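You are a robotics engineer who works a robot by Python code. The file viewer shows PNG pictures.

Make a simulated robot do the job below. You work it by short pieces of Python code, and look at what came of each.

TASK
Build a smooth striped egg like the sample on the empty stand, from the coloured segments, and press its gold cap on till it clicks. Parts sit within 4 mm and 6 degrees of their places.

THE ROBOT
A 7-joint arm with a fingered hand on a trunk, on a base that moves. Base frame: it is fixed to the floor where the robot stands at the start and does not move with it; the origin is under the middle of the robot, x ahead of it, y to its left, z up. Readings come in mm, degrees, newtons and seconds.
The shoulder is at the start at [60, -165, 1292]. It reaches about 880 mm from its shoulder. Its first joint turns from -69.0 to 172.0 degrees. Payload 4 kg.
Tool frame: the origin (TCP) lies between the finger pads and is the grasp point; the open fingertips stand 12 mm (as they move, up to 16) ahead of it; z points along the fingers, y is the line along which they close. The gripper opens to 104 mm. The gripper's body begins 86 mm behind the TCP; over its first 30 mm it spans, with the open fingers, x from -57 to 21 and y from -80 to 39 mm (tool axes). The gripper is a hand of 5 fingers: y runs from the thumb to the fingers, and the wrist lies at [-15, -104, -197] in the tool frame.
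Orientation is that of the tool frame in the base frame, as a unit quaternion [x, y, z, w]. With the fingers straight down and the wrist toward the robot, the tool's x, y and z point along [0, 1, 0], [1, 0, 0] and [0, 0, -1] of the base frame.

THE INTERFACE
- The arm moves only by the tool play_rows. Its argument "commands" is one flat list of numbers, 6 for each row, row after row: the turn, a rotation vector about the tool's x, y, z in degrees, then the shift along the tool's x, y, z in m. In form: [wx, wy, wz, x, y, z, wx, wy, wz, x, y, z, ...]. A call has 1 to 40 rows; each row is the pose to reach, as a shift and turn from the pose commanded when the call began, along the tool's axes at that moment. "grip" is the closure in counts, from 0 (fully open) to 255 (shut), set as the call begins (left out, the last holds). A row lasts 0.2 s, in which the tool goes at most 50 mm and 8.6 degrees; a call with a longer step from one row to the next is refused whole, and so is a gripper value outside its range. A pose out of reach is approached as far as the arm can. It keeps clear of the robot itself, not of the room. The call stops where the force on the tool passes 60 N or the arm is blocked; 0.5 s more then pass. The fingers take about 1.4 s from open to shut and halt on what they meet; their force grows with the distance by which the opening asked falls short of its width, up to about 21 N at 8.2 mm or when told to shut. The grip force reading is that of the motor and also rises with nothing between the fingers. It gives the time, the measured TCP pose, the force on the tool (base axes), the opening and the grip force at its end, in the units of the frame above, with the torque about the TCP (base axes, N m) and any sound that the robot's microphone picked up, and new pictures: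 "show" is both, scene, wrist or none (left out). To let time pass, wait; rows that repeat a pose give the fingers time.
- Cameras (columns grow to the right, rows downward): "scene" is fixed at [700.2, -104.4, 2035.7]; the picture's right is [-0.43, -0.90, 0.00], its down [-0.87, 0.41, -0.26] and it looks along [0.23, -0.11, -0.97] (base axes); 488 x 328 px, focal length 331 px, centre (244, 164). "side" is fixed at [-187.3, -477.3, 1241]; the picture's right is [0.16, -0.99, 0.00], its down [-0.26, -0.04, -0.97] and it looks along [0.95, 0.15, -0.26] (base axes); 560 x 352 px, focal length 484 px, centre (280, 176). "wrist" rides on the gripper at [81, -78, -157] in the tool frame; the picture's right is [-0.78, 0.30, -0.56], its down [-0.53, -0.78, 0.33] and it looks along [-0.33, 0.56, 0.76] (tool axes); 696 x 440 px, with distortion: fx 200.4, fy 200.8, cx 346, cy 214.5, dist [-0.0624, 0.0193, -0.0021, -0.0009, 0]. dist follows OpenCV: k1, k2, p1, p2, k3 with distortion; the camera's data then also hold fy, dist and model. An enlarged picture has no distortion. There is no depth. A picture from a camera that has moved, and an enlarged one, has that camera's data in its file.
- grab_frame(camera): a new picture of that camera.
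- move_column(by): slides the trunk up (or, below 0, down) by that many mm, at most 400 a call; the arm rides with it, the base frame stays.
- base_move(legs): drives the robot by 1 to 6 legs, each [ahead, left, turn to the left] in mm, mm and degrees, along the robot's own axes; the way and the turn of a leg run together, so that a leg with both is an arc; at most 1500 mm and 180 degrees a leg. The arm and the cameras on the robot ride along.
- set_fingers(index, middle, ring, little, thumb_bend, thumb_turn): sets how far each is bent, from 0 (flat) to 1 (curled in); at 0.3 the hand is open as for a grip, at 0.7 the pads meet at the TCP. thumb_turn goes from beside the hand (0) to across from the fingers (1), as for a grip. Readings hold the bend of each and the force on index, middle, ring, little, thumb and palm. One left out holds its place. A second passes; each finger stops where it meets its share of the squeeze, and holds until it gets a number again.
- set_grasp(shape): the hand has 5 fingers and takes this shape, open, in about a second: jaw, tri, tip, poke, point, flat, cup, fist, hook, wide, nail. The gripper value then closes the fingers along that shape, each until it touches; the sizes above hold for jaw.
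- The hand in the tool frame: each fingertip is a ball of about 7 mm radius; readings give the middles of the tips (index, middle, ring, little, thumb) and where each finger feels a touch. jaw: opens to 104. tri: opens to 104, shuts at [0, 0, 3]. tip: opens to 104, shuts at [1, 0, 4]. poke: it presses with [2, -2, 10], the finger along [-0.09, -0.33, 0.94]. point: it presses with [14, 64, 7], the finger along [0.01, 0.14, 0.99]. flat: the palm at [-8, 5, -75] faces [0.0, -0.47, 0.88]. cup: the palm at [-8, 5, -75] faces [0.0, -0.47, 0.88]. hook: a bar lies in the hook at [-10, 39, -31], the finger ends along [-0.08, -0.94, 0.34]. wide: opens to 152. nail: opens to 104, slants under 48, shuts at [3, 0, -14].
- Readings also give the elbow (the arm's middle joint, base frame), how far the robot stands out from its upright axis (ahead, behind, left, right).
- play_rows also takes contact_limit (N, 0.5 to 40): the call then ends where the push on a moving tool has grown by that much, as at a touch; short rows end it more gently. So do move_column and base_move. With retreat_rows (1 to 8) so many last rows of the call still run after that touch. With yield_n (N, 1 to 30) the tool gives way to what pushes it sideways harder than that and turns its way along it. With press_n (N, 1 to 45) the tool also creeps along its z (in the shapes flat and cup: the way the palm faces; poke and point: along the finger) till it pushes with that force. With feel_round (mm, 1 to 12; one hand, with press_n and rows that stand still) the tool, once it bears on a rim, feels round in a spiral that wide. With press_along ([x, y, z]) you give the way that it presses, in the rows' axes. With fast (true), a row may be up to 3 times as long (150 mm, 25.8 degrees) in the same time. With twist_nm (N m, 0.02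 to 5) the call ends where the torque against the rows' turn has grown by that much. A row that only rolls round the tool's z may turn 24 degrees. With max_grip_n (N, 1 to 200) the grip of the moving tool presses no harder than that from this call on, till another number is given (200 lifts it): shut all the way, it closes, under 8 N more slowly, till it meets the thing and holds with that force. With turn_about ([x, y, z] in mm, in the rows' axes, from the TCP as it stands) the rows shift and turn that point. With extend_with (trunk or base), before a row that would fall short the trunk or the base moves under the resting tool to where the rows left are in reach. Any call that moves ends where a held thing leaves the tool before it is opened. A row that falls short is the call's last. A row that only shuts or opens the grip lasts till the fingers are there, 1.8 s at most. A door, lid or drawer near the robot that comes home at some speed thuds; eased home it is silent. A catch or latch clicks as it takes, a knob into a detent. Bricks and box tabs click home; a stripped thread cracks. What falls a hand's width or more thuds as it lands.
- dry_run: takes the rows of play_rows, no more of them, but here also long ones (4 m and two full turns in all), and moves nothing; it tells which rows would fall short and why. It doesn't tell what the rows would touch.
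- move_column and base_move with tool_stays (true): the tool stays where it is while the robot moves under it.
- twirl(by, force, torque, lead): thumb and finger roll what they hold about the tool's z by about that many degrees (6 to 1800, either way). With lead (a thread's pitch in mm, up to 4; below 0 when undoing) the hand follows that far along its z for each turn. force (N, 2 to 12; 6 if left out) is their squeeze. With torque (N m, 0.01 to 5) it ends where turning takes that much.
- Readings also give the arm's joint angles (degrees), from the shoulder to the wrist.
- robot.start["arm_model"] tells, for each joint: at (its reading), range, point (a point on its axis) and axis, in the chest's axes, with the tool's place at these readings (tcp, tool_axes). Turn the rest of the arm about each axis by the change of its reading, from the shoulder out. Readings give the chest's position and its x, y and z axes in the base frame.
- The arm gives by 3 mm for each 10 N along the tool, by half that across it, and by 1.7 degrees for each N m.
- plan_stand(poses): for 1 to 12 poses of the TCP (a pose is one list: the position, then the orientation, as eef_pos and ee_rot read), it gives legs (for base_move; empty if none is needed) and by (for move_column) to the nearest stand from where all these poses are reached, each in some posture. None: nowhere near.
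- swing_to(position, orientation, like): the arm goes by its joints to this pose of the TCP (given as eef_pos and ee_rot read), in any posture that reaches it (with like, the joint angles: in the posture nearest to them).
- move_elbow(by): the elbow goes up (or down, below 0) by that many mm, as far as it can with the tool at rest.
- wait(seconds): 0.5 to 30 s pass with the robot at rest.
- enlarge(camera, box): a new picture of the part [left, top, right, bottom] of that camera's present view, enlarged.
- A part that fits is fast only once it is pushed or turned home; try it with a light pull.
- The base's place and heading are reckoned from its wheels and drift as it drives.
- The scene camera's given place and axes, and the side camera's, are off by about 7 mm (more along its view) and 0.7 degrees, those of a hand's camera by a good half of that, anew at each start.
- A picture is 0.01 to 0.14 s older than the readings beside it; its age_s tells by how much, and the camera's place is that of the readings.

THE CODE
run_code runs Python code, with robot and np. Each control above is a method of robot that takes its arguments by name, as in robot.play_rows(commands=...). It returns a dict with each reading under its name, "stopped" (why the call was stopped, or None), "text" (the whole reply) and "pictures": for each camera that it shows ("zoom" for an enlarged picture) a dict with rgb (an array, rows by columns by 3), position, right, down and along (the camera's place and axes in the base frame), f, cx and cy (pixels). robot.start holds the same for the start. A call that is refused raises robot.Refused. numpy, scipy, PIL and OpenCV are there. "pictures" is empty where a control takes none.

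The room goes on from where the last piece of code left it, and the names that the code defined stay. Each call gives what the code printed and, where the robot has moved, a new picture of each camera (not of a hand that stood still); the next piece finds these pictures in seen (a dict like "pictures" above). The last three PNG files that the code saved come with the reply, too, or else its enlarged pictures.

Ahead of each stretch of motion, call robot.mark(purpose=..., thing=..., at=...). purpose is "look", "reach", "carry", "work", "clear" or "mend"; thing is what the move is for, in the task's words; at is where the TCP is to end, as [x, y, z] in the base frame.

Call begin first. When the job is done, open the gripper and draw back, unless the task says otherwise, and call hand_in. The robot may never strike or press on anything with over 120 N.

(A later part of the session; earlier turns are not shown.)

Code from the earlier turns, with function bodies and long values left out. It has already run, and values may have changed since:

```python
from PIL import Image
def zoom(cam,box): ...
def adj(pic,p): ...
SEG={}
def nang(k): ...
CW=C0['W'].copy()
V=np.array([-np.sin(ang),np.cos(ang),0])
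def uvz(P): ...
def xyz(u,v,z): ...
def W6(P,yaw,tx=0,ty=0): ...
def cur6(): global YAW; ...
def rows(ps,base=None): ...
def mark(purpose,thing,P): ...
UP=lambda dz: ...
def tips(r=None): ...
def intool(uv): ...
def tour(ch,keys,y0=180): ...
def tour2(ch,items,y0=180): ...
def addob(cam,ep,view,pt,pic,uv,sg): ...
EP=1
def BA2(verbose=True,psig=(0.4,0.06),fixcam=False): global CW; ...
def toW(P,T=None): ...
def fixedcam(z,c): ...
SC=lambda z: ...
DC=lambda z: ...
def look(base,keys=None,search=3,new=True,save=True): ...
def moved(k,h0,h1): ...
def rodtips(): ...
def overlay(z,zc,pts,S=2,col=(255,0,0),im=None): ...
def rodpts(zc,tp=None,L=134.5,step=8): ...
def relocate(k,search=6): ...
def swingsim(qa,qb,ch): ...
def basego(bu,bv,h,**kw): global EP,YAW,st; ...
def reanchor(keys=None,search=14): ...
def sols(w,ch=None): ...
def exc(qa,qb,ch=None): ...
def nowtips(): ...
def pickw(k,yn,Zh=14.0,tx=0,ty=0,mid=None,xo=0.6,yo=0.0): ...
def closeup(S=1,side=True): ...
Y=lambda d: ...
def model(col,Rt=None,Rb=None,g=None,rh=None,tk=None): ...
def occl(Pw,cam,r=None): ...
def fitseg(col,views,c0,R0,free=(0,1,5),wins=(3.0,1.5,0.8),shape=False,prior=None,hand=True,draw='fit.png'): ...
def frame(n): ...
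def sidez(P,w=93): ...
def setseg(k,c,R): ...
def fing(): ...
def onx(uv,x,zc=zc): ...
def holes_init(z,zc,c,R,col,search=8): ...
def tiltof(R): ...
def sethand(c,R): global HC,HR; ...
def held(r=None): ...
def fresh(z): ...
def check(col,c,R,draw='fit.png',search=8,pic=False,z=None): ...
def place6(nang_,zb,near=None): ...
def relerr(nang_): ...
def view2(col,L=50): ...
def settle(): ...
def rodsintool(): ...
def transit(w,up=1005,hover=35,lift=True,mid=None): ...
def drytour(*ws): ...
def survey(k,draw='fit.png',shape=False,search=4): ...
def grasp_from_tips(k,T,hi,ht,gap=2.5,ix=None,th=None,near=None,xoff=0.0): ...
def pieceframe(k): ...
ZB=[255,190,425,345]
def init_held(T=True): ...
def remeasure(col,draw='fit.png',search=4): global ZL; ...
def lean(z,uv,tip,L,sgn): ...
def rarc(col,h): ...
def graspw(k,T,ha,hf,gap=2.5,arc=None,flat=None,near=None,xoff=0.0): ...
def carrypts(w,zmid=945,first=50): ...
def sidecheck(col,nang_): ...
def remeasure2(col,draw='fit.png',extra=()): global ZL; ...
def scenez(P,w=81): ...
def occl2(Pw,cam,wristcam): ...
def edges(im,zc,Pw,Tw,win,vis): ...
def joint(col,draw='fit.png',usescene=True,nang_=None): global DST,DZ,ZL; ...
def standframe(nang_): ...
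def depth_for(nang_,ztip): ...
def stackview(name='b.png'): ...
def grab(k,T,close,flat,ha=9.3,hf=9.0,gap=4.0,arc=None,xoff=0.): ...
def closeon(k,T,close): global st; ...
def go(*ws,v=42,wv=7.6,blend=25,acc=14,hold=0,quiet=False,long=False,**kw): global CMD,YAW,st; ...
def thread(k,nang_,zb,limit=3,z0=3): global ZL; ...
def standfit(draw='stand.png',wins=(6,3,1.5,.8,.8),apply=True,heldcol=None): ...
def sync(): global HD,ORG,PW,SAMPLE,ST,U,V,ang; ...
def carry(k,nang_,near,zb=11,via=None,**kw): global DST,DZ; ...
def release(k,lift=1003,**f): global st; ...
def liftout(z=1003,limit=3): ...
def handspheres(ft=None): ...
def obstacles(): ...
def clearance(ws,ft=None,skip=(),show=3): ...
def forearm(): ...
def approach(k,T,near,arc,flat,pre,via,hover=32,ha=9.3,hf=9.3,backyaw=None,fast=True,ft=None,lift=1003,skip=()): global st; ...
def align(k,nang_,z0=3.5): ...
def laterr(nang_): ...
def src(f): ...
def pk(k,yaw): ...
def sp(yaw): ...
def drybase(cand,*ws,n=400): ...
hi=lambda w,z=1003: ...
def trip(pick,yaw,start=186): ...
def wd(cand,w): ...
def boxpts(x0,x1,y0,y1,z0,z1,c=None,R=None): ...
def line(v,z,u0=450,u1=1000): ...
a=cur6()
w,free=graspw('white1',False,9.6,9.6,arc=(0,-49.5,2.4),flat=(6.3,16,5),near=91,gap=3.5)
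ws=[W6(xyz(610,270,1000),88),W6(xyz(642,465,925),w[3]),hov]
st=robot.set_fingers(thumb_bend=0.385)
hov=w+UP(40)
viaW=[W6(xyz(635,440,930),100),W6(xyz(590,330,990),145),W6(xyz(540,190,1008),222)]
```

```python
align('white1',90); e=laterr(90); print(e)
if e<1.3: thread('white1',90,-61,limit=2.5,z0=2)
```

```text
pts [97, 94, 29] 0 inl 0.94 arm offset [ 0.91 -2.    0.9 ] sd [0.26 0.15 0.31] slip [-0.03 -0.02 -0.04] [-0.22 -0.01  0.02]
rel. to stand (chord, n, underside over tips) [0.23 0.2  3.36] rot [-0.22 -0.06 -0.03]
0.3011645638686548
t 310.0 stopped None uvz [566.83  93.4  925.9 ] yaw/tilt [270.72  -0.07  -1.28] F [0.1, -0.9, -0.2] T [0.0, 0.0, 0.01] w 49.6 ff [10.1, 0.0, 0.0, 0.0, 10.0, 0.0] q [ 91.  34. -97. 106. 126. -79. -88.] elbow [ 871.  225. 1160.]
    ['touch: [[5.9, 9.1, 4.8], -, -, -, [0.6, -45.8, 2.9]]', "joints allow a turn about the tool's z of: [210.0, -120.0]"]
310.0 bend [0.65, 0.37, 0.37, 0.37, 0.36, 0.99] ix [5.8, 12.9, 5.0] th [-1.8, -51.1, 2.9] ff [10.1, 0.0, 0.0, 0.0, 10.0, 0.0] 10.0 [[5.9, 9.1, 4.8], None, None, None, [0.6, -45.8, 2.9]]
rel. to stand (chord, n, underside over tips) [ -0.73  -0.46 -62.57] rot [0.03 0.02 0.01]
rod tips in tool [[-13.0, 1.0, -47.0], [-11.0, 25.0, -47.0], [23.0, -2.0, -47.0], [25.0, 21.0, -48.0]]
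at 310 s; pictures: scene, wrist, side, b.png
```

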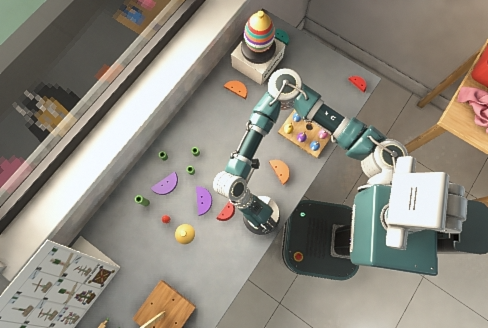

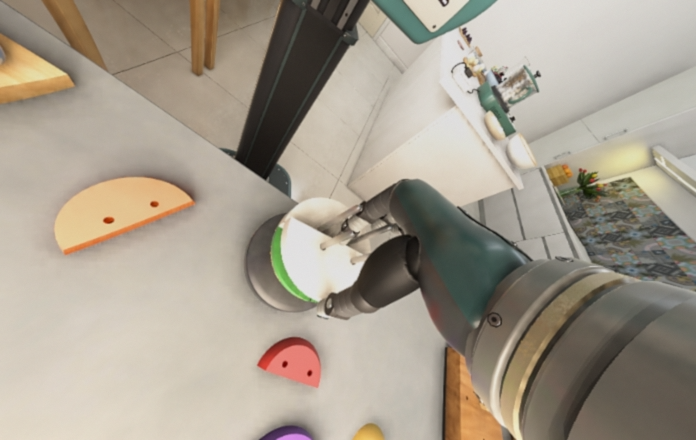

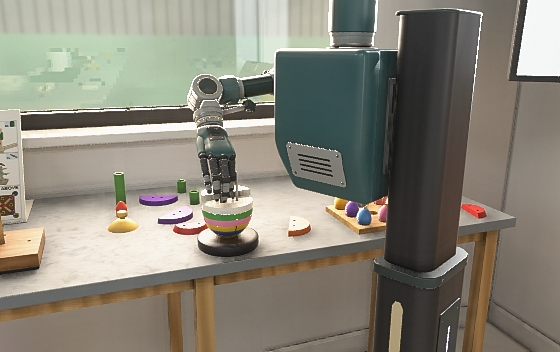

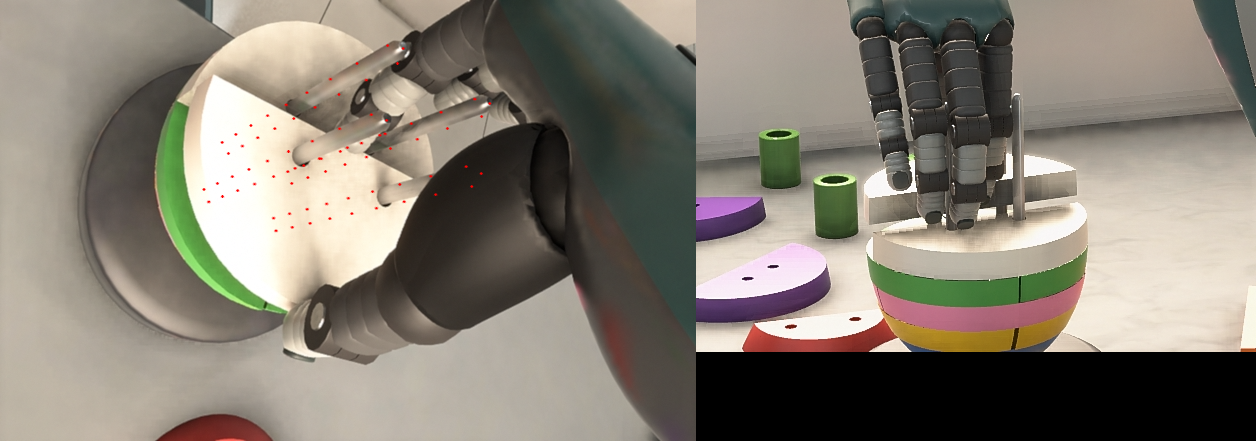

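```python
release('white1',index=0.535,thumb_bend=0.32,middle=0.25,ring=0.25,little=0.25)
Image.fromarray(zoom('wrist',ZB)['rgb']).save('a.png')
for k in('purple1','purple2'): print(k,uvz(SEG[k]['c']),nang(k))
```

```text
311.1 bend [0.53, 0.25, 0.26, 0.26, 0.32, 0.99] ix [6.5, 28.7, 4.2] th [-2.5, -55.5, 2.2] ff [0.1, 0.0, 0.1, 0.1, 0.1, 0.0] 0.0 None
[] [0.1, -0.6, -0.1]
purple1 [481.39 311.56 814.63] -47.4986977124418
purple2 [468.04 465.71 814.63] -108.36756741584766
at 311 s; pictures: scene, wrist, side, b.png, a.png
```

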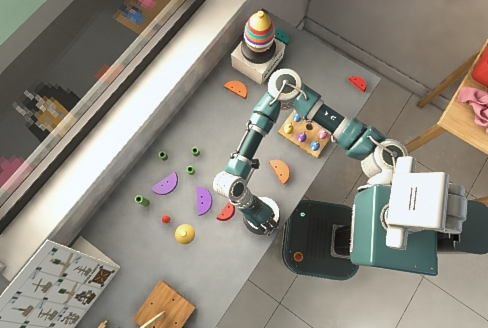

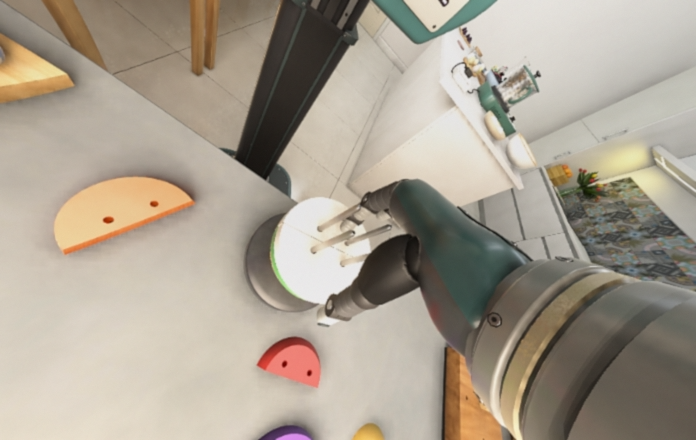

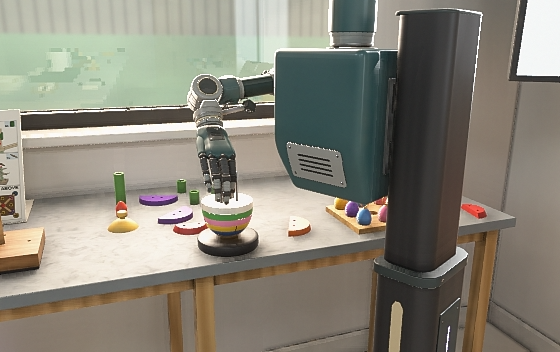

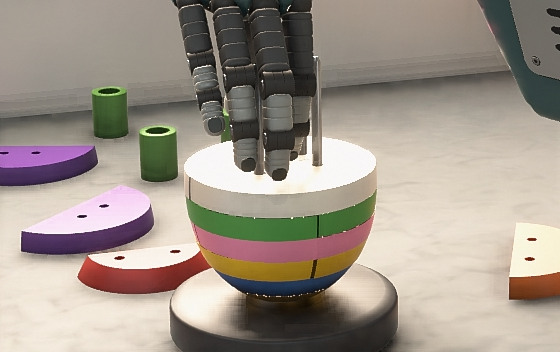

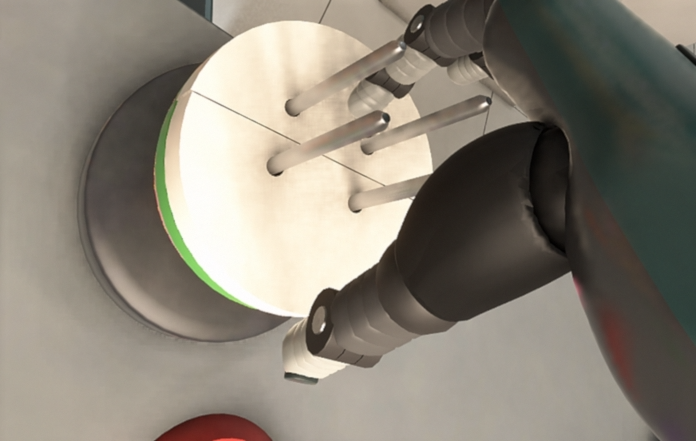

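```python
NL=5; settle()
def dr(*ws,n=170):
    r=robot.dry_run(commands=rows(np.array(ws))); return r['text'].split('fingertips')[0].strip()[:n].replace('\n',' / ')
a=hi(cur6())
wp1,_=graspw('purple1',False,9.3,9.3,arc=(0,-49.5,2.4),flat=(6.3,15,4.5),near=132,gap=3.5)
wp2,_=graspw('purple2',False,9.3,9.3,arc=(0,-49.5,2.4),flat=(6.3,15,4.5),near=71,gap=3.5)
print(uvz(wp1[:3]),wp1[3:],uvz(wp2[:3]),wp2[3:],wd((734,-240,27,1161),wp2))
def leg(w0,P,yaw):
    s=sp(yaw); return [(hi(w0)+hi(P))/2,hi(P,910),P,hi(P,910),(hi(P)+hi(s))/2,hi(s),s,hi(s)]
for seq in [[(wp1,181),(wp2,1)],[(wp1,1),(wp2,181)],[(wp1,361),(wp2,181)],[(wp2,181),(wp1,361)],[(wp2,181),(wp1,1)],[(wp2,1),(wp1,181)]]:
    ws=[a]
    for P,y in seq: ws+=leg(ws[-1],P,y)
    print([(round(P[3]),y) for P,y in seq],dr(*ws))
```

```text
[495.39 303.39 813.94] [126.93  -1.86   0.  ] [467.72 449.5  813.94] [66.06 -1.86  0.  ] (635, array([ 850., -114., 1162.]))
[(127, 181), (66, 1)] every row is in reach
[(127, 1), (66, 181)] every row is in reach
[(127, 361), (66, 181)] every row is in reach
[(66, 181), (127, 361)] every row is in reach
[(66, 181), (127, 1)] every row is in reach
[(66, 1), (127, 181)] every row is in reach
at 311 s; pictures: scene, wrist, side
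```

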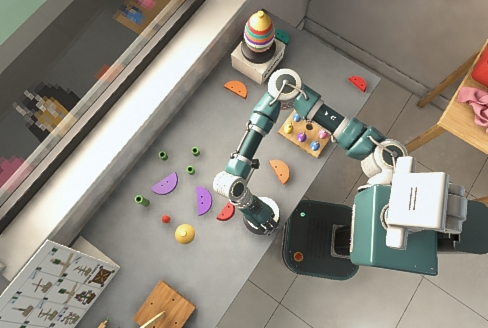

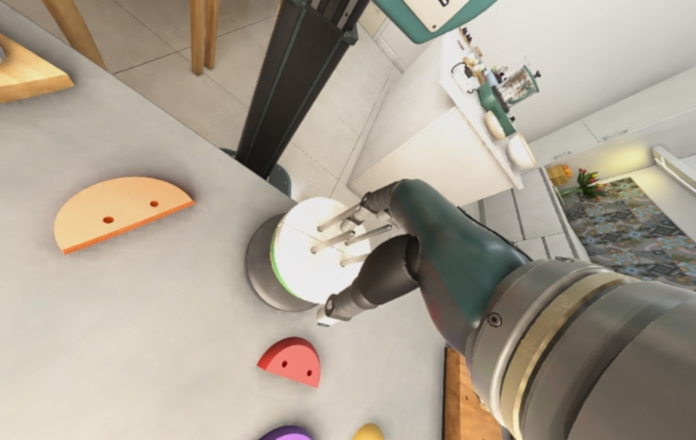

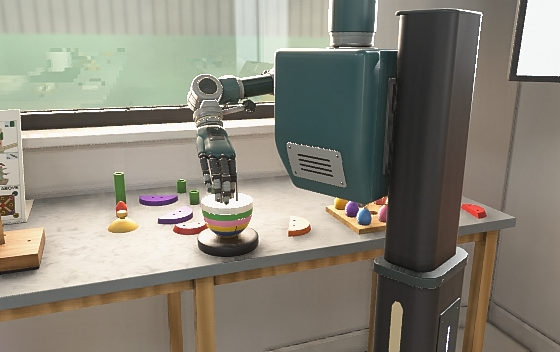

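```python
def toward(k,T,near,arc,flat,pre,via,hover=34,ha=9.3,hf=9.3,then=(),lift=1003,slow=False,ft=None,skip=(),go_=True):
    global st
    settle(); w,free=graspw(k,T,ha,hf,arc=arc,flat=flat,near=near,gap=3.5); print(uvz(w[:3]),w[3:])
    a=cur6(); a[2]=max(lift,a[2]); ws=[*via,w+UP(95),w+UP(hover)]
    c=clearance([a,*ws,w],ft=ft,skip=skip); t=dr(a,*ws,w,w+UP(60),*then); print(t)
    if not go_: return w
    assert c>6 and 'every row' in t
    if a[2]-cur6()[2]>3: go(a,v=5 if slow else 22,acc=8,quiet=True,**(dict(contact_limit=3) if slow else {})); assert not st['stopped']
    mark('reach',k[:-1]+' segment',w)
    if pre: st=robot.set_fingers(**pre)
    go(*ws,blend=30,long=True); settle(); forearm(); fing(); standfit(draw=None); survey(k,shape=True); return w
w=toward('purple1',False,132,(0,-49.5,2.4),(6.3,15,4.5),dict(thumb_bend=0.385),[W6(xyz(530,190,1003),200),W6(xyz(503,275,960),142)],then=[hi(sp(181)),sp(181)])
```

```text
[495.39 303.39 813.94] [126.93  -1.86   0.  ]
clearance [('rods', 19), ('tb', 49), ('cap', 69)]
every row is in reach
t 318.9 stopped None uvz [495.17 303.34 849.1 ] yaw/tilt [126.67  -1.62   0.1 ] F [0.6, 0.3, -1.2] T [0.0, 0.03, -0.03] w 63.4 ff [0.0, 0.1, 0.0, 0.0, 0.0, 0.0] q [  98.   30. -122.  101.   47.  -49.   85.] elbow [ 853.  222. 1197.]
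    ["joints allow a turn about the tool's z of: [140.0, -30.0]"]
forearm to rods, sample [130.] [314.] elbow [ 853.  222. 1197.]
318.9 bend [0.53, 0.25, 0.25, 0.26, 0.42, 0.99] ix [6.5, 28.7, 4.2] th [-2.8, -48.4, 2.9] ff [0.0, 0.1, 0.0, 0.0, 0.0, 0.0] 0.0 None
stand moved (u,v,deg) [ 0.2   0.02 -0.  ] sd [0.12 0.08 0.26] pts [166, 129] inl 0.68
shape [-0.07 -0.03] z 1.01
purple1 n 144 med 0.13 inl 0.99 moved by [0.1 1.1 0.9] -0.0 top h 14.9
at 319 s; pictures: scene, wrist, side, fit.png
```

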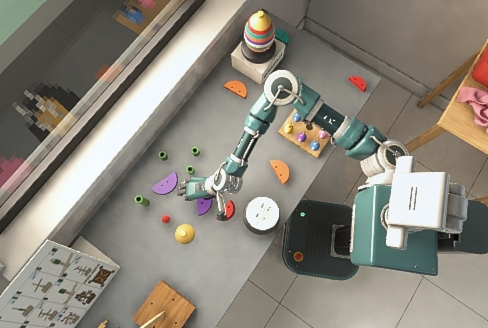

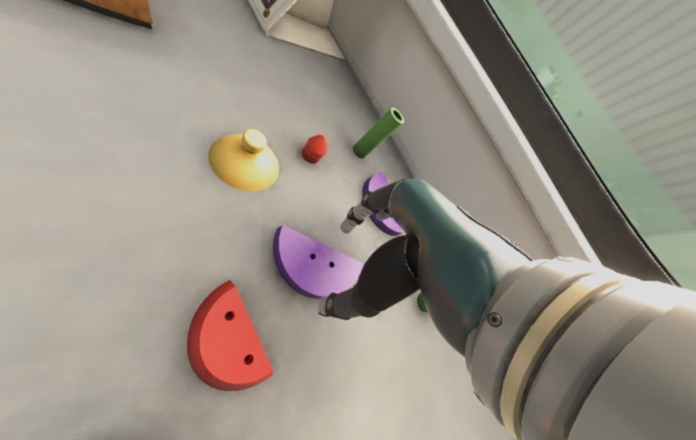

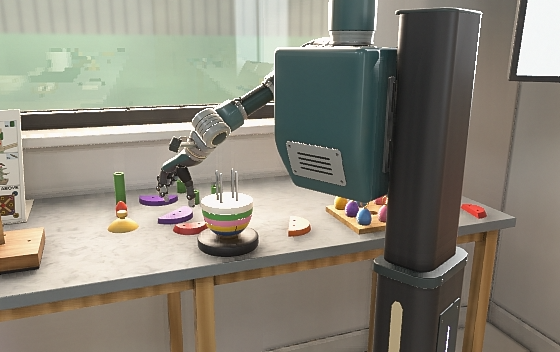

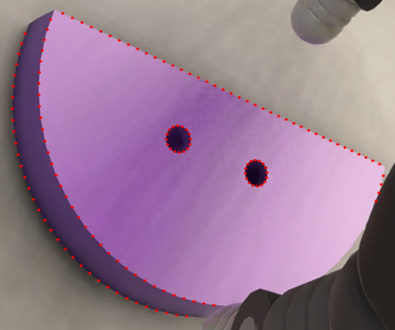

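```python
CAPZ=[]
z=zoom('wrist',[195,115,295,205]); CAPZ.append((z,adj(z,CW),EP)); Image.fromarray(z['rgb']).save('a.png')
grab('purple1',False,dict(index=0.71),flat=(6.3,15,4.5),ha=8.8,hf=8.8)
```

```text
[494.95 302.41 814.41] [124.39  -1.45   0.  ] room at the flat face 5.7
err [-0.5  0.3 -0.7  0.5 -0.   0.1] elbow [ 844.  228. 1172.]
purple1 n 124 med 0.15 inl 0.99 moved by [ 0.1  0.1 -1.4] -0.01 top h 13.5
tips in piece frame [[-0.8, -12.4, -3.8], [-23.1, -47.6, -1.4], [-40.5, -44.3, 2.7], [-56.5, -36.8, 22.1], [0.2, 65.2, -4.6]]
321.4 bend [0.67, 0.25, 0.25, 0.26, 0.36, 0.99] ix [7.7, 9.9, 3.9] th [-1.8, -53.9, 2.2] ff [3.6, 0.1, 0.0, 0.0, 3.1, 0.1] 2.8 [[6.0, 5.0, 3.3], None, None, None, [-0.7, -46.8, 2.2]]
n 113 med 0.09 inl 1.0 arc up / roll [-0.9  0. ] top h 14.7 tips in piece frame [[1.9, -1.5, -5.1], [2.0, 63.0, -4.0]]
slip [-1.9  -3.4   1.01] [-0.89 -0.02  0.08]
at 321 s; pictures: scene, wrist, side, a.png, fit.png
```

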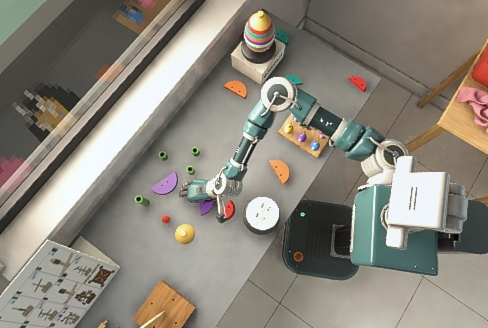

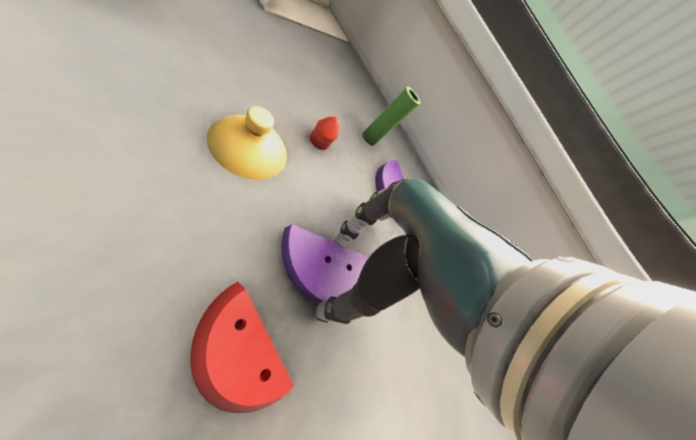

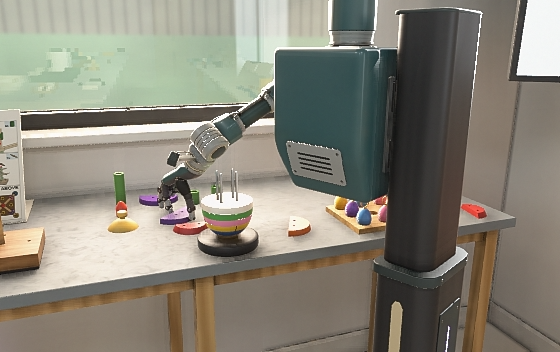

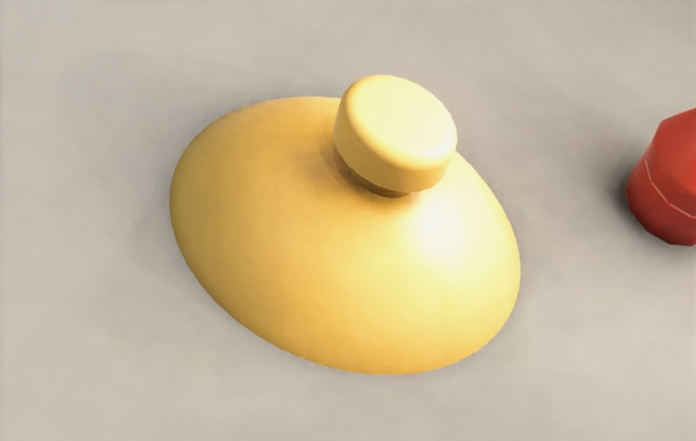

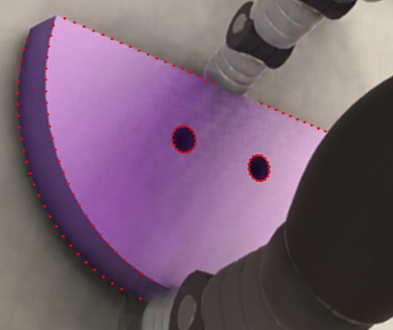

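```python
z=zoom('wrist',[195,95,305,195]); CAPZ.append((z,adj(z,CW),EP))
via=[W6(xyz(515,255,965),138),W6(xyz(555,150,1010),168)]
print(clearance([cur6(),cur6()+UP(55),*via,place6(0,21,near=181)],show=4))
carry('purple1',0,181,via=via,first=55)
```

```text
clearance [('rods', 23), ('tb', 49), ('egg', 65), ('cap', 72)]
22.851570374787116
every row is in reach
t 325.0 stopped None uvz [581.04  89.64 996.2 ] yaw/tilt [177.5   -0.45  -0.11] F [-0.6, 0.3, -0.4] T [0.01, 0.0, -0.03] w 47.8 ff [9.4, 0.0, 0.0, 0.1, 9.3, 0.0] q [ 122.   50. -117.  139.   82.  -41.   32.] elbow [ 984.  177. 1276.]
    ['mean force: [0.16, -0.27, -0.57]', 'touch: [[3.8, 6.7, 3.9], -, -, -, [2.4, -45.8, 3.5]]', "joints allow a turn about the tool's z of: [20.0, -210.0]"]
325.0 bend [0.66, 0.25, 0.25, 0.26, 0.4, 0.97] ix [5.3, 12.0, 4.7] th [2.8, -50.8, 2.5] ff [9.4, 0.0, 0.0, 0.1, 9.3, 0.0] 9.5 [[3.8, 6.7, 3.9], None, None, None, [2.4, -45.8, 3.5]]
pts [113, 145, 23] 0 inl 0.98 arm offset [ 0.07 -0.74 -1.87] sd [0.23 0.16 0.3 ] slip [-2.02 -1.32 -0.14] [-0.6  -0.72 -6.06]
rel. to stand (chord, n, underside over tips) [-2.36 -0.23 10.62] rot [-0.22 -0.67 -5.96]
at 325 s; pictures: scene, wrist, side, fit.png
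```

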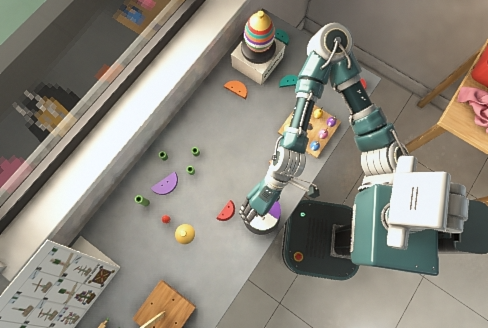

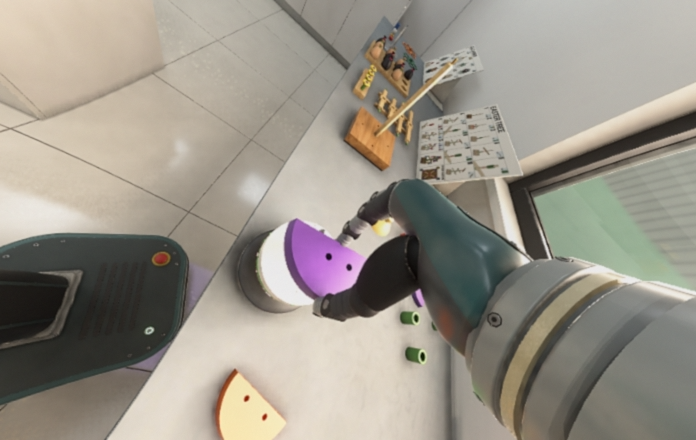

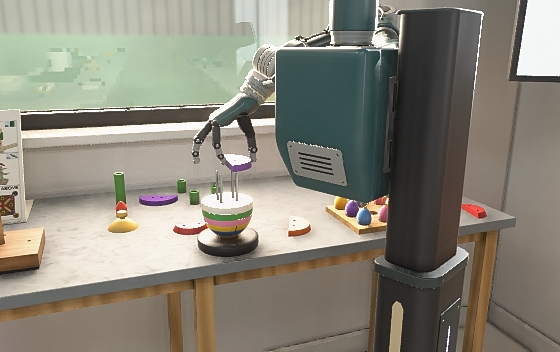

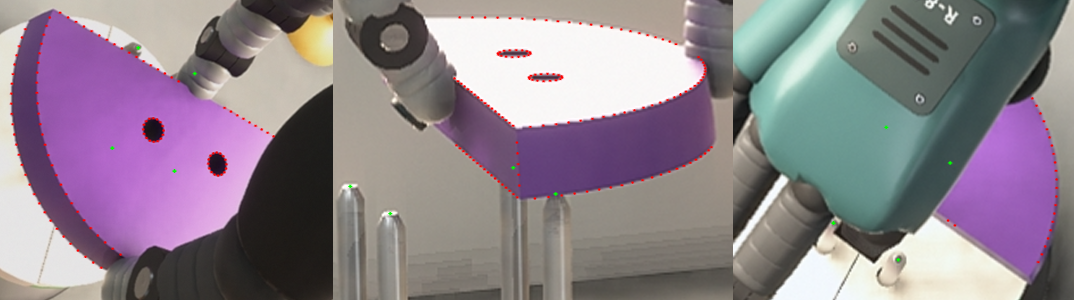

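```python
print(dr(place6(0,3.5),place6(0,-60)))
align('purple1',0); print(laterr(0)); c,R=held(); print(((tips()-c)@R).round(1).tolist()); fing()
```

```text
every row is in reach
pts [113, 146, 23] 4 inl 0.99 arm offset [-1.07  0.1  -0.88] sd [0.2  0.16 0.3 ] slip [-0.02  0.01 -0.03] [ 0.04  0.07 -0.04]
rel. to stand (chord, n, underside over tips) [0.42 0.03 3.45] rot [-0.24  0.02 -0.4 ]
0.42118384847490614
[[1.4, -1.7, -5.7], [-17.1, -55.6, -3.4], [-34.7, -53.9, 1.1], [-51.0, -48.4, 20.8], [1.6, 61.1, -3.6]]
326.1 bend [0.66, 0.25, 0.25, 0.26, 0.4, 0.97] ix [5.3, 12.0, 4.7] th [2.8, -50.8, 2.5] ff [9.4, 0.0, 0.0, 0.1, 9.2, 0.0] 9.5 [[4.3, 7.2, 3.8], None, None, None, [2.2, -45.7, 3.8]]
at 326 s; pictures: scene, wrist, side, 853_zoom.png, 854_zoom.png, 855_zoom.png
```

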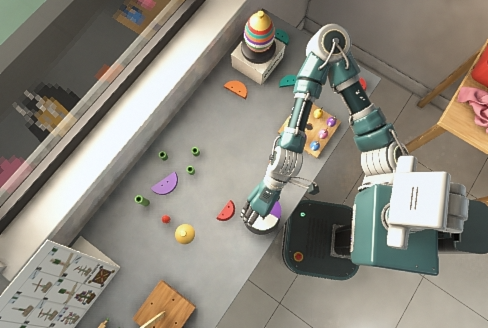

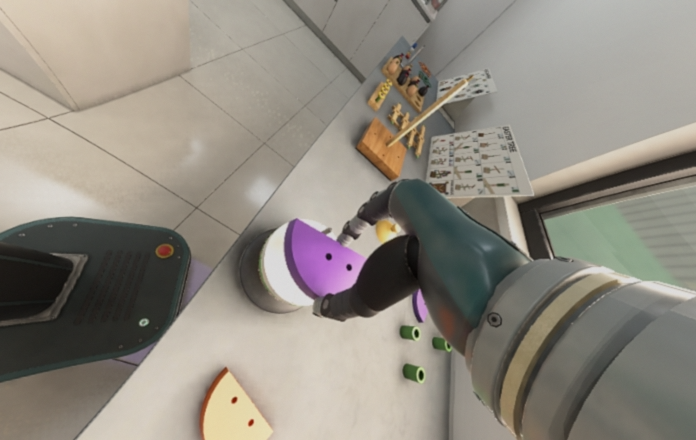

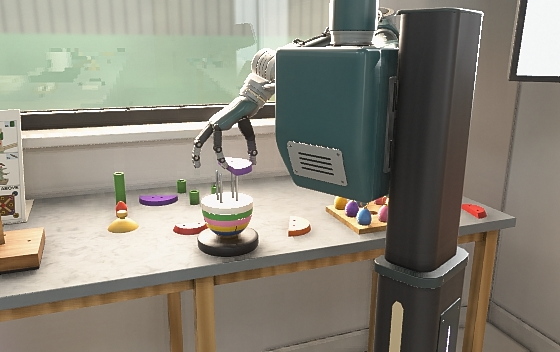

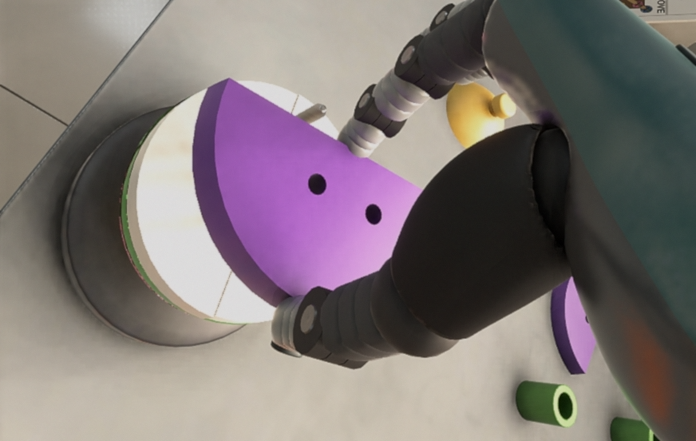

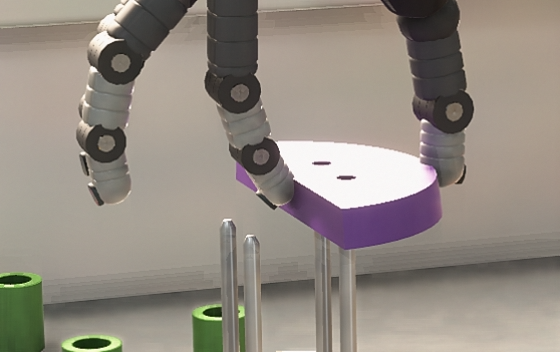

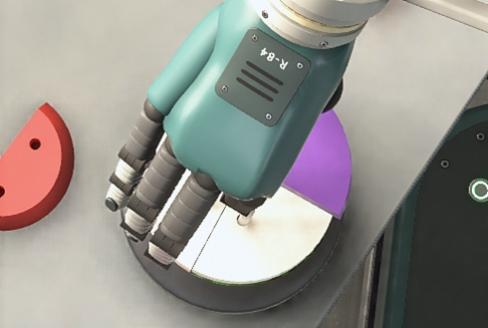

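```python
thread('purple1',0,-58,limit=2.2,z0=2)
```

```text
t 328.7 stopped stopped in row 10: the force on the tool changed by as much as was asked; the commanded pose now lies on the row's line, as far along as the tool got uvz [581.11  87.75 949.5 ] yaw/tilt [183.67   0.04  -0.94] F [-2.2, 1.5, 0.1] T [-0.06, 0.05, -0.17] w 47.9 ff [11.2, 0.0, 0.0, 0.1, 7.3, 0.0] q [ 115.   50. -121.  138.   75.  -37.   28.] elbow [ 973.  191. 1251.]
    ['touch: [[3.6, 8.0, 3.9], -, -, -, [-0.4, -46.9, 3.1]]', "joints allow a turn about the tool's z of: [20.0, -210.0]", "stopped in row 10: the force on the tool changed by as much as was asked; the commanded pose now lies on the row's line, as far along as the tool got"]
328.7 bend [0.67, 0.25, 0.25, 0.26, 0.35, 0.98] ix [5.1, 11.6, 3.2] th [0.9, -52.3, 3.3] ff [11.2, 0.0, 0.0, 0.1, 7.3, 0.0] 9.0 [[3.6, 8.0, 3.9], None, None, None, [-0.4, -46.9, 3.1]]
rel. to stand (chord, n, underside over tips) [ -1.44   0.31 -36.62] rot [ 0.13  0.06 -0.1 ]
rod tips in tool [[-6.0, 29.0, -24.0], [18.0, 28.0, -25.0], [-8.0, -7.0, -24.0], [16.0, -8.0, -25.0]]
at 329 s; pictures: scene, wrist, side, b.png
```

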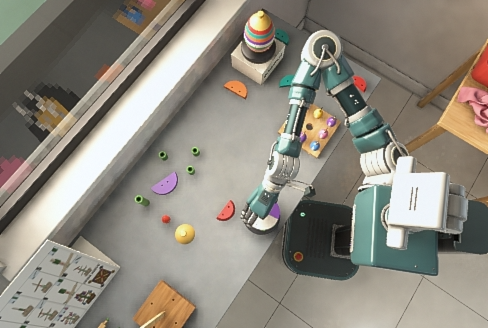

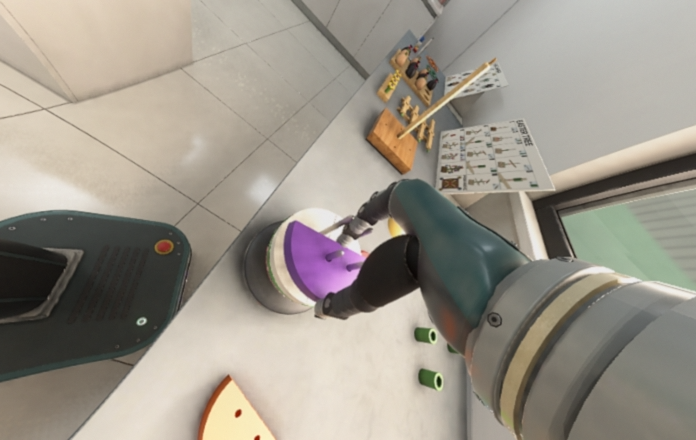

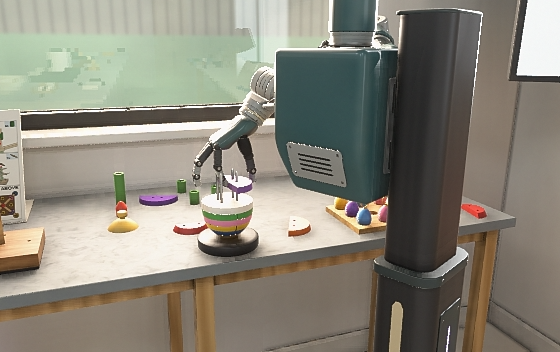

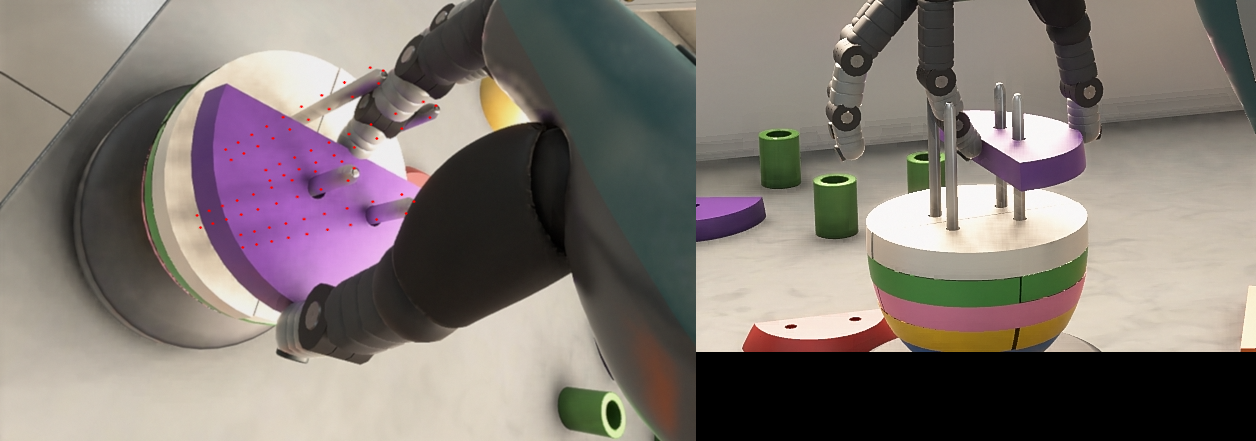

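```python
release('purple1',index=0.605,thumb_bend=0.31); print(st['force'])
```

```text
329.9 bend [0.6, 0.25, 0.25, 0.26, 0.33, 0.99] ix [4.6, 19.8, 3.3] th [-3.8, -57.2, 1.2] ff [0.2, 0.1, 0.1, 0.1, 0.1, 0.0] 0.4 None
[] [-0.2, -0.8, -0.3]
[-0.2, -0.8, -0.3]
at 330 s; pictures: scene, wrist, side, b.png
```

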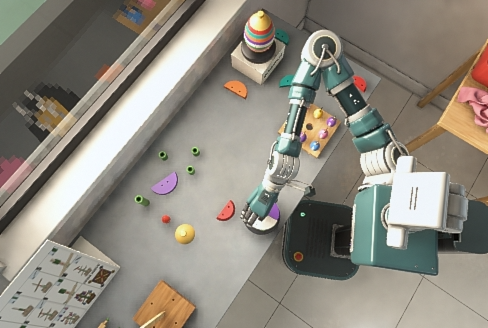

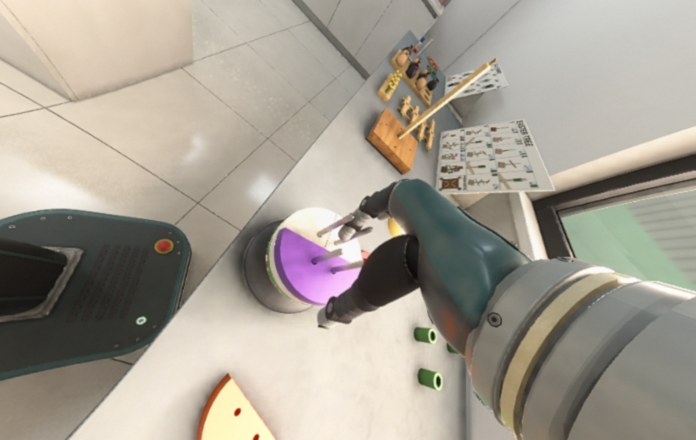

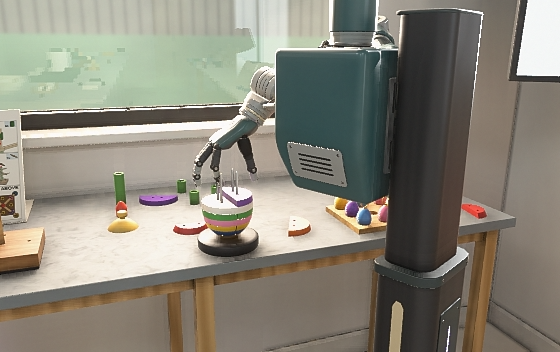

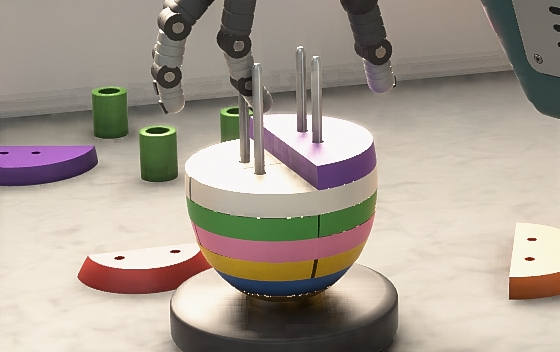

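```python
w=toward('purple2',False,71,(0,-49.5,2.4),(6.0,15,4.5),dict(index=0.535,thumb_bend=0.385),[W6(xyz(535,230,1003),135),W6(xyz(485,390,965),80)],then=[W6(xyz(520,270,1003),35),hi(sp(1)),sp(1)],slow=True)
```

```text
[467.51 449.59 813.94] [66.32 -1.86  0.  ]
clearance [('ta', 13), ('rods', 20), ('redtip', 60)]
every row is in reach
t 339.0 stopped None uvz [463.8  449.43 851.7 ] yaw/tilt [66.53 -1.8   0.23] F [-0.3, 0.6, 0.3] T [-0.03, 0.01, -0.01] w 64.6 ff [0.0, 0.0, 0.1, 0.0, 0.0, 0.0] q [  89.    4. -118.   44.   70.  -73.  102.] elbow [ 702.  189. 1150.]
    ["joints allow a turn about the tool's z of: [10.0, -120.0]"]
forearm to rods, sample [189.] [434.] elbow [ 702.  189. 1150.]
339.0 bend [0.53, 0.25, 0.25, 0.26, 0.4, 0.99] ix [6.6, 28.0, 3.6] th [-2.0, -49.6, 3.3] ff [0.0, 0.0, 0.1, 0.0, 0.0, 0.0] 0.0 None
stand moved (u,v,deg) [ 0.08 -0.05  0.29] sd [0.11 0.07 0.24] pts [172, 132] inl 0.66
shape [-0.09 -0.08] z -0.16
purple2 n 139 med 0.11 inl 1.0 moved by [ 0.9  0.6 -0.4] -0.0 top h 13.6
at 339 s; pictures: scene, wrist, side, fit.png
```

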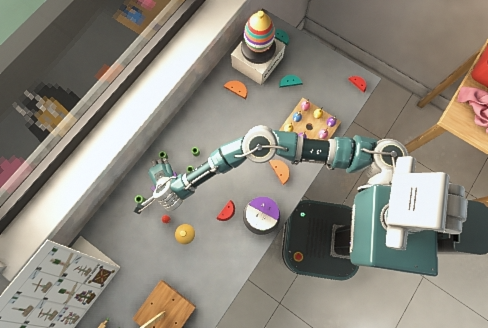

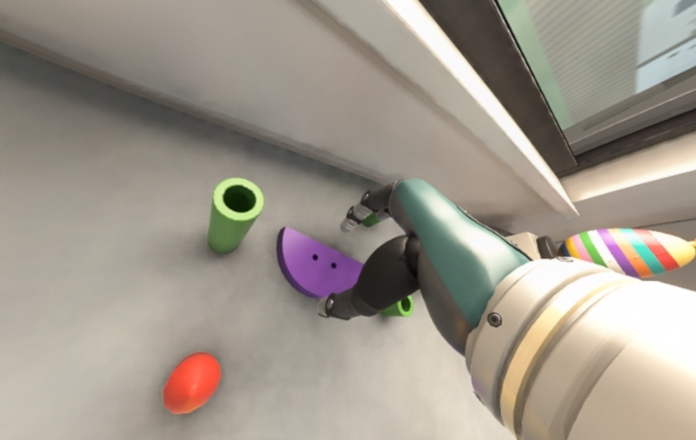

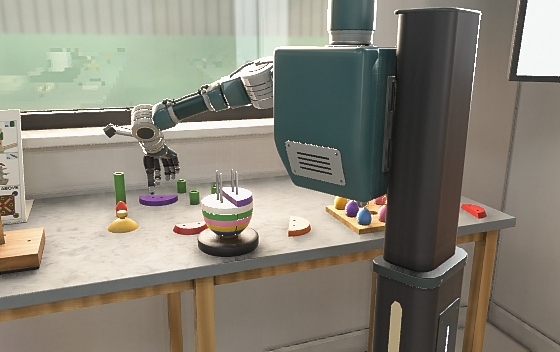

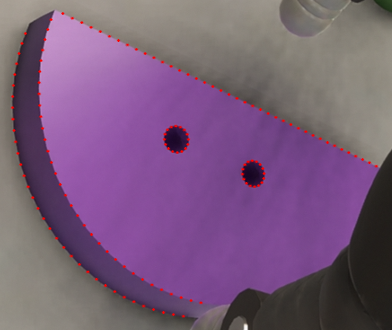

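```python
grab('purple2',False,dict(index=0.705),flat=(6.0,15,4.5),ha=9.3,hf=9.3)
```

```text
[466.84 450.62 813.7 ] [64.41 -1.06  0.  ] room at the flat face 6.2
err [-1.3  0.4 -1.   0.2 -0.1 -0.3] elbow [ 686.  181. 1121.]
purple2 n 122 med 0.13 inl 1.0 moved by [-0.1 -0.2 -0.2] 0.05 top h 13.3
tips in piece frame [[-0.0, -11.9, -4.3], [-22.1, -48.0, -2.5], [-39.5, -44.9, 1.7], [-55.5, -37.8, 21.2], [0.7, 66.2, -5.6]]
341.6 bend [0.63, 0.25, 0.25, 0.26, 0.38, 0.99] ix [5.7, 13.3, 5.8] th [-1.4, -51.8, 2.9] ff [2.7, 0.0, 0.0, 0.1, 2.2, 0.1] 2.0 [[6.2, 7.6, 5.6], None, None, None, [-1.8, -46.0, 3.7]]
n 115 med 0.07 inl 1.0 arc up / roll [0.1 0. ] top h 13.3 tips in piece frame [[0.4, -2.7, -6.8], [1.5, 62.8, -5.3]]
slip [-0.49 -2.27  1.98] [ 0.09 -0.02  0.93]
at 342 s; pictures: scene, wrist, side, fit.png
```

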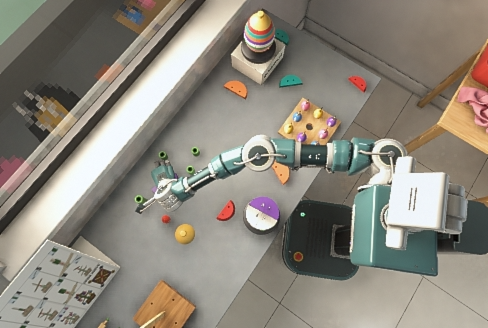

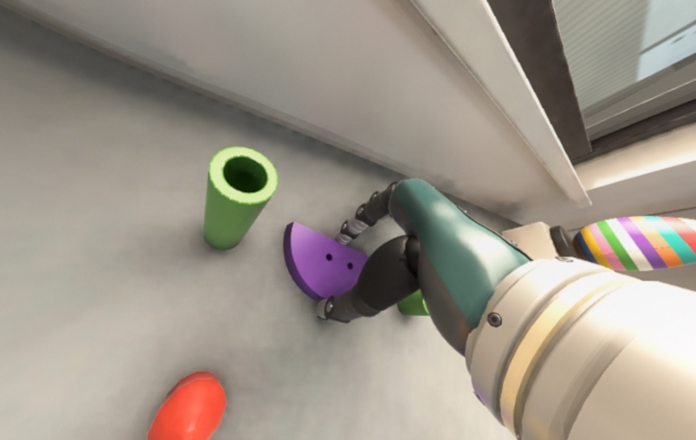

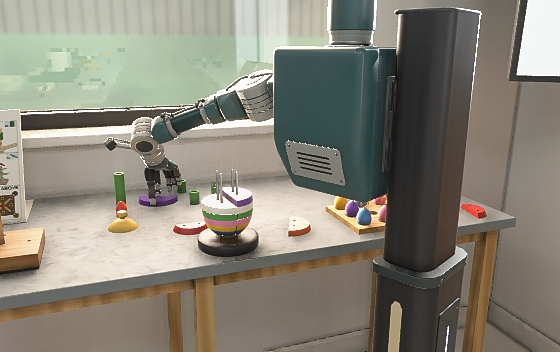

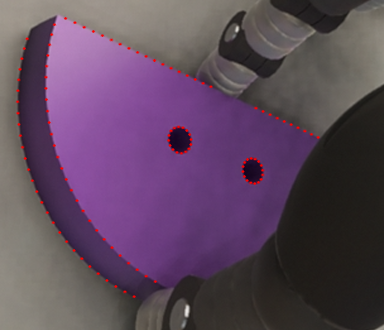

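```python
closeon('purple2',False,dict(index=0.72))
```

```text
342.6 bend [0.6, 0.25, 0.25, 0.26, 0.39, 0.98] ix [7.5, 14.9, 6.9] th [2.5, -48.2, 3.2] ff [7.4, 0.0, 0.1, 0.0, 8.0, 0.1] 7.5 [[7.2, 9.8, 7.1], None, None, None, [1.9, -43.4, 4.5]]
n 113 med 0.07 inl 1.0 arc up / roll [ 0.1 -0.1] top h 14.8 tips in piece frame [[1.7, -1.8, -7.2], [2.0, 61.6, -4.9]]
slip [-1.71 -3.24  1.98] [0.09 0.11 0.25]
at 343 s; pictures: scene, wrist, side, fit.png
```

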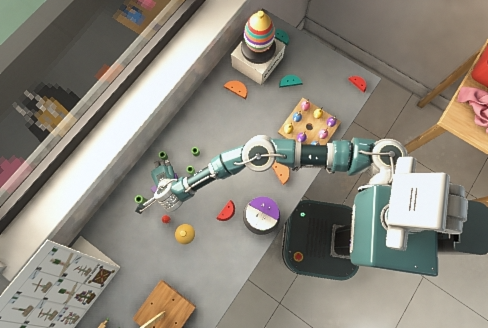

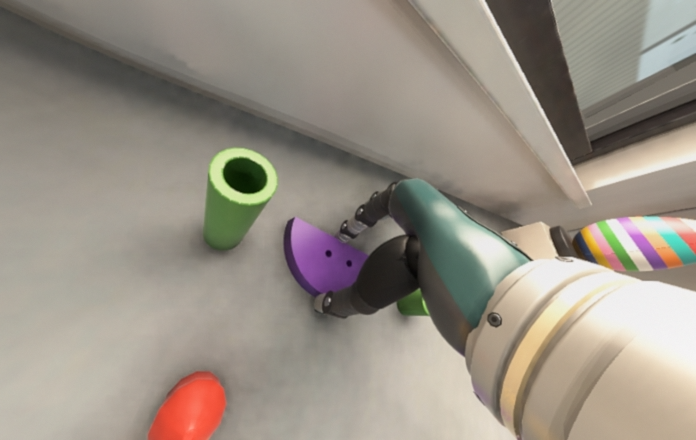

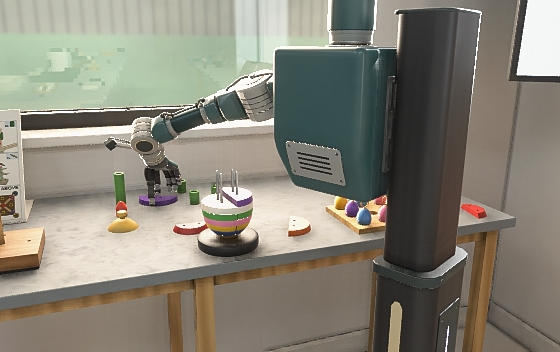

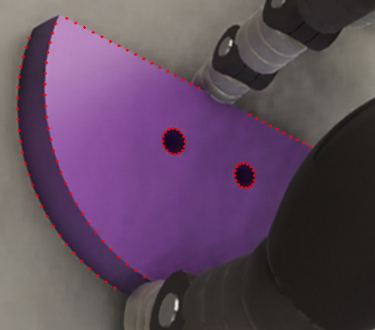

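```python
via=[W6(xyz(490,380,950),56),W6(xyz(545,190,1010),18)]
print(clearance([cur6(),cur6()+UP(55),*via,place6(180,21,near=1)],show=4))
carry('purple2',180,1,via=via,first=55)
```

```text
clearance [('ta', 14), ('rods', 19), ('talltube', 62), ('redtip', 66)]
14.04148942489045
every row is in reach
t 347.3 stopped None uvz [558.82  80.01 996.9 ] yaw/tilt [ 1.53 -1.28 -0.12] F [0.0, -1.4, 0.3] T [-0.01, -0.02, -0.02] w 48.0 ff [7.0, 0.1, 0.1, 0.2, 6.8, 0.1] q [ 145.  -15. -141.  104.  156.  -79.  172.] elbow [ 672.   17. 1417.]
    ['mean force: [-0.12, 0.17, -0.4]', 'touch: [[7.0, 11.8, 7.1], -, -, -, [2.1, -41.7, 4.1]]', "joints allow a turn about the tool's z of: [0.0, -160.0]"]
347.3 bend [0.6, 0.25, 0.25, 0.26, 0.4, 0.98] ix [7.5, 14.9, 6.9] th [2.5, -48.2, 3.2] ff [7.0, 0.1, 0.1, 0.2, 6.8, 0.1] 6.6 [[7.0, 11.8, 7.1], None, None, None, [2.1, -41.7, 4.1]]
pts [97, 141, 18] 4 inl 0.98 arm offset [ 2.4  -2.22 -0.35] sd [0.22 0.19 0.33] slip [-0.08 -0.54 -0.85] [ 0.5 -1.2  0.2]
rel. to stand (chord, n, underside over tips) [-0.07  3.38  9.47] rot [ 0.5  -1.34  0.2 ]
at 347 s; pictures: scene, wrist, side, fit.png
```

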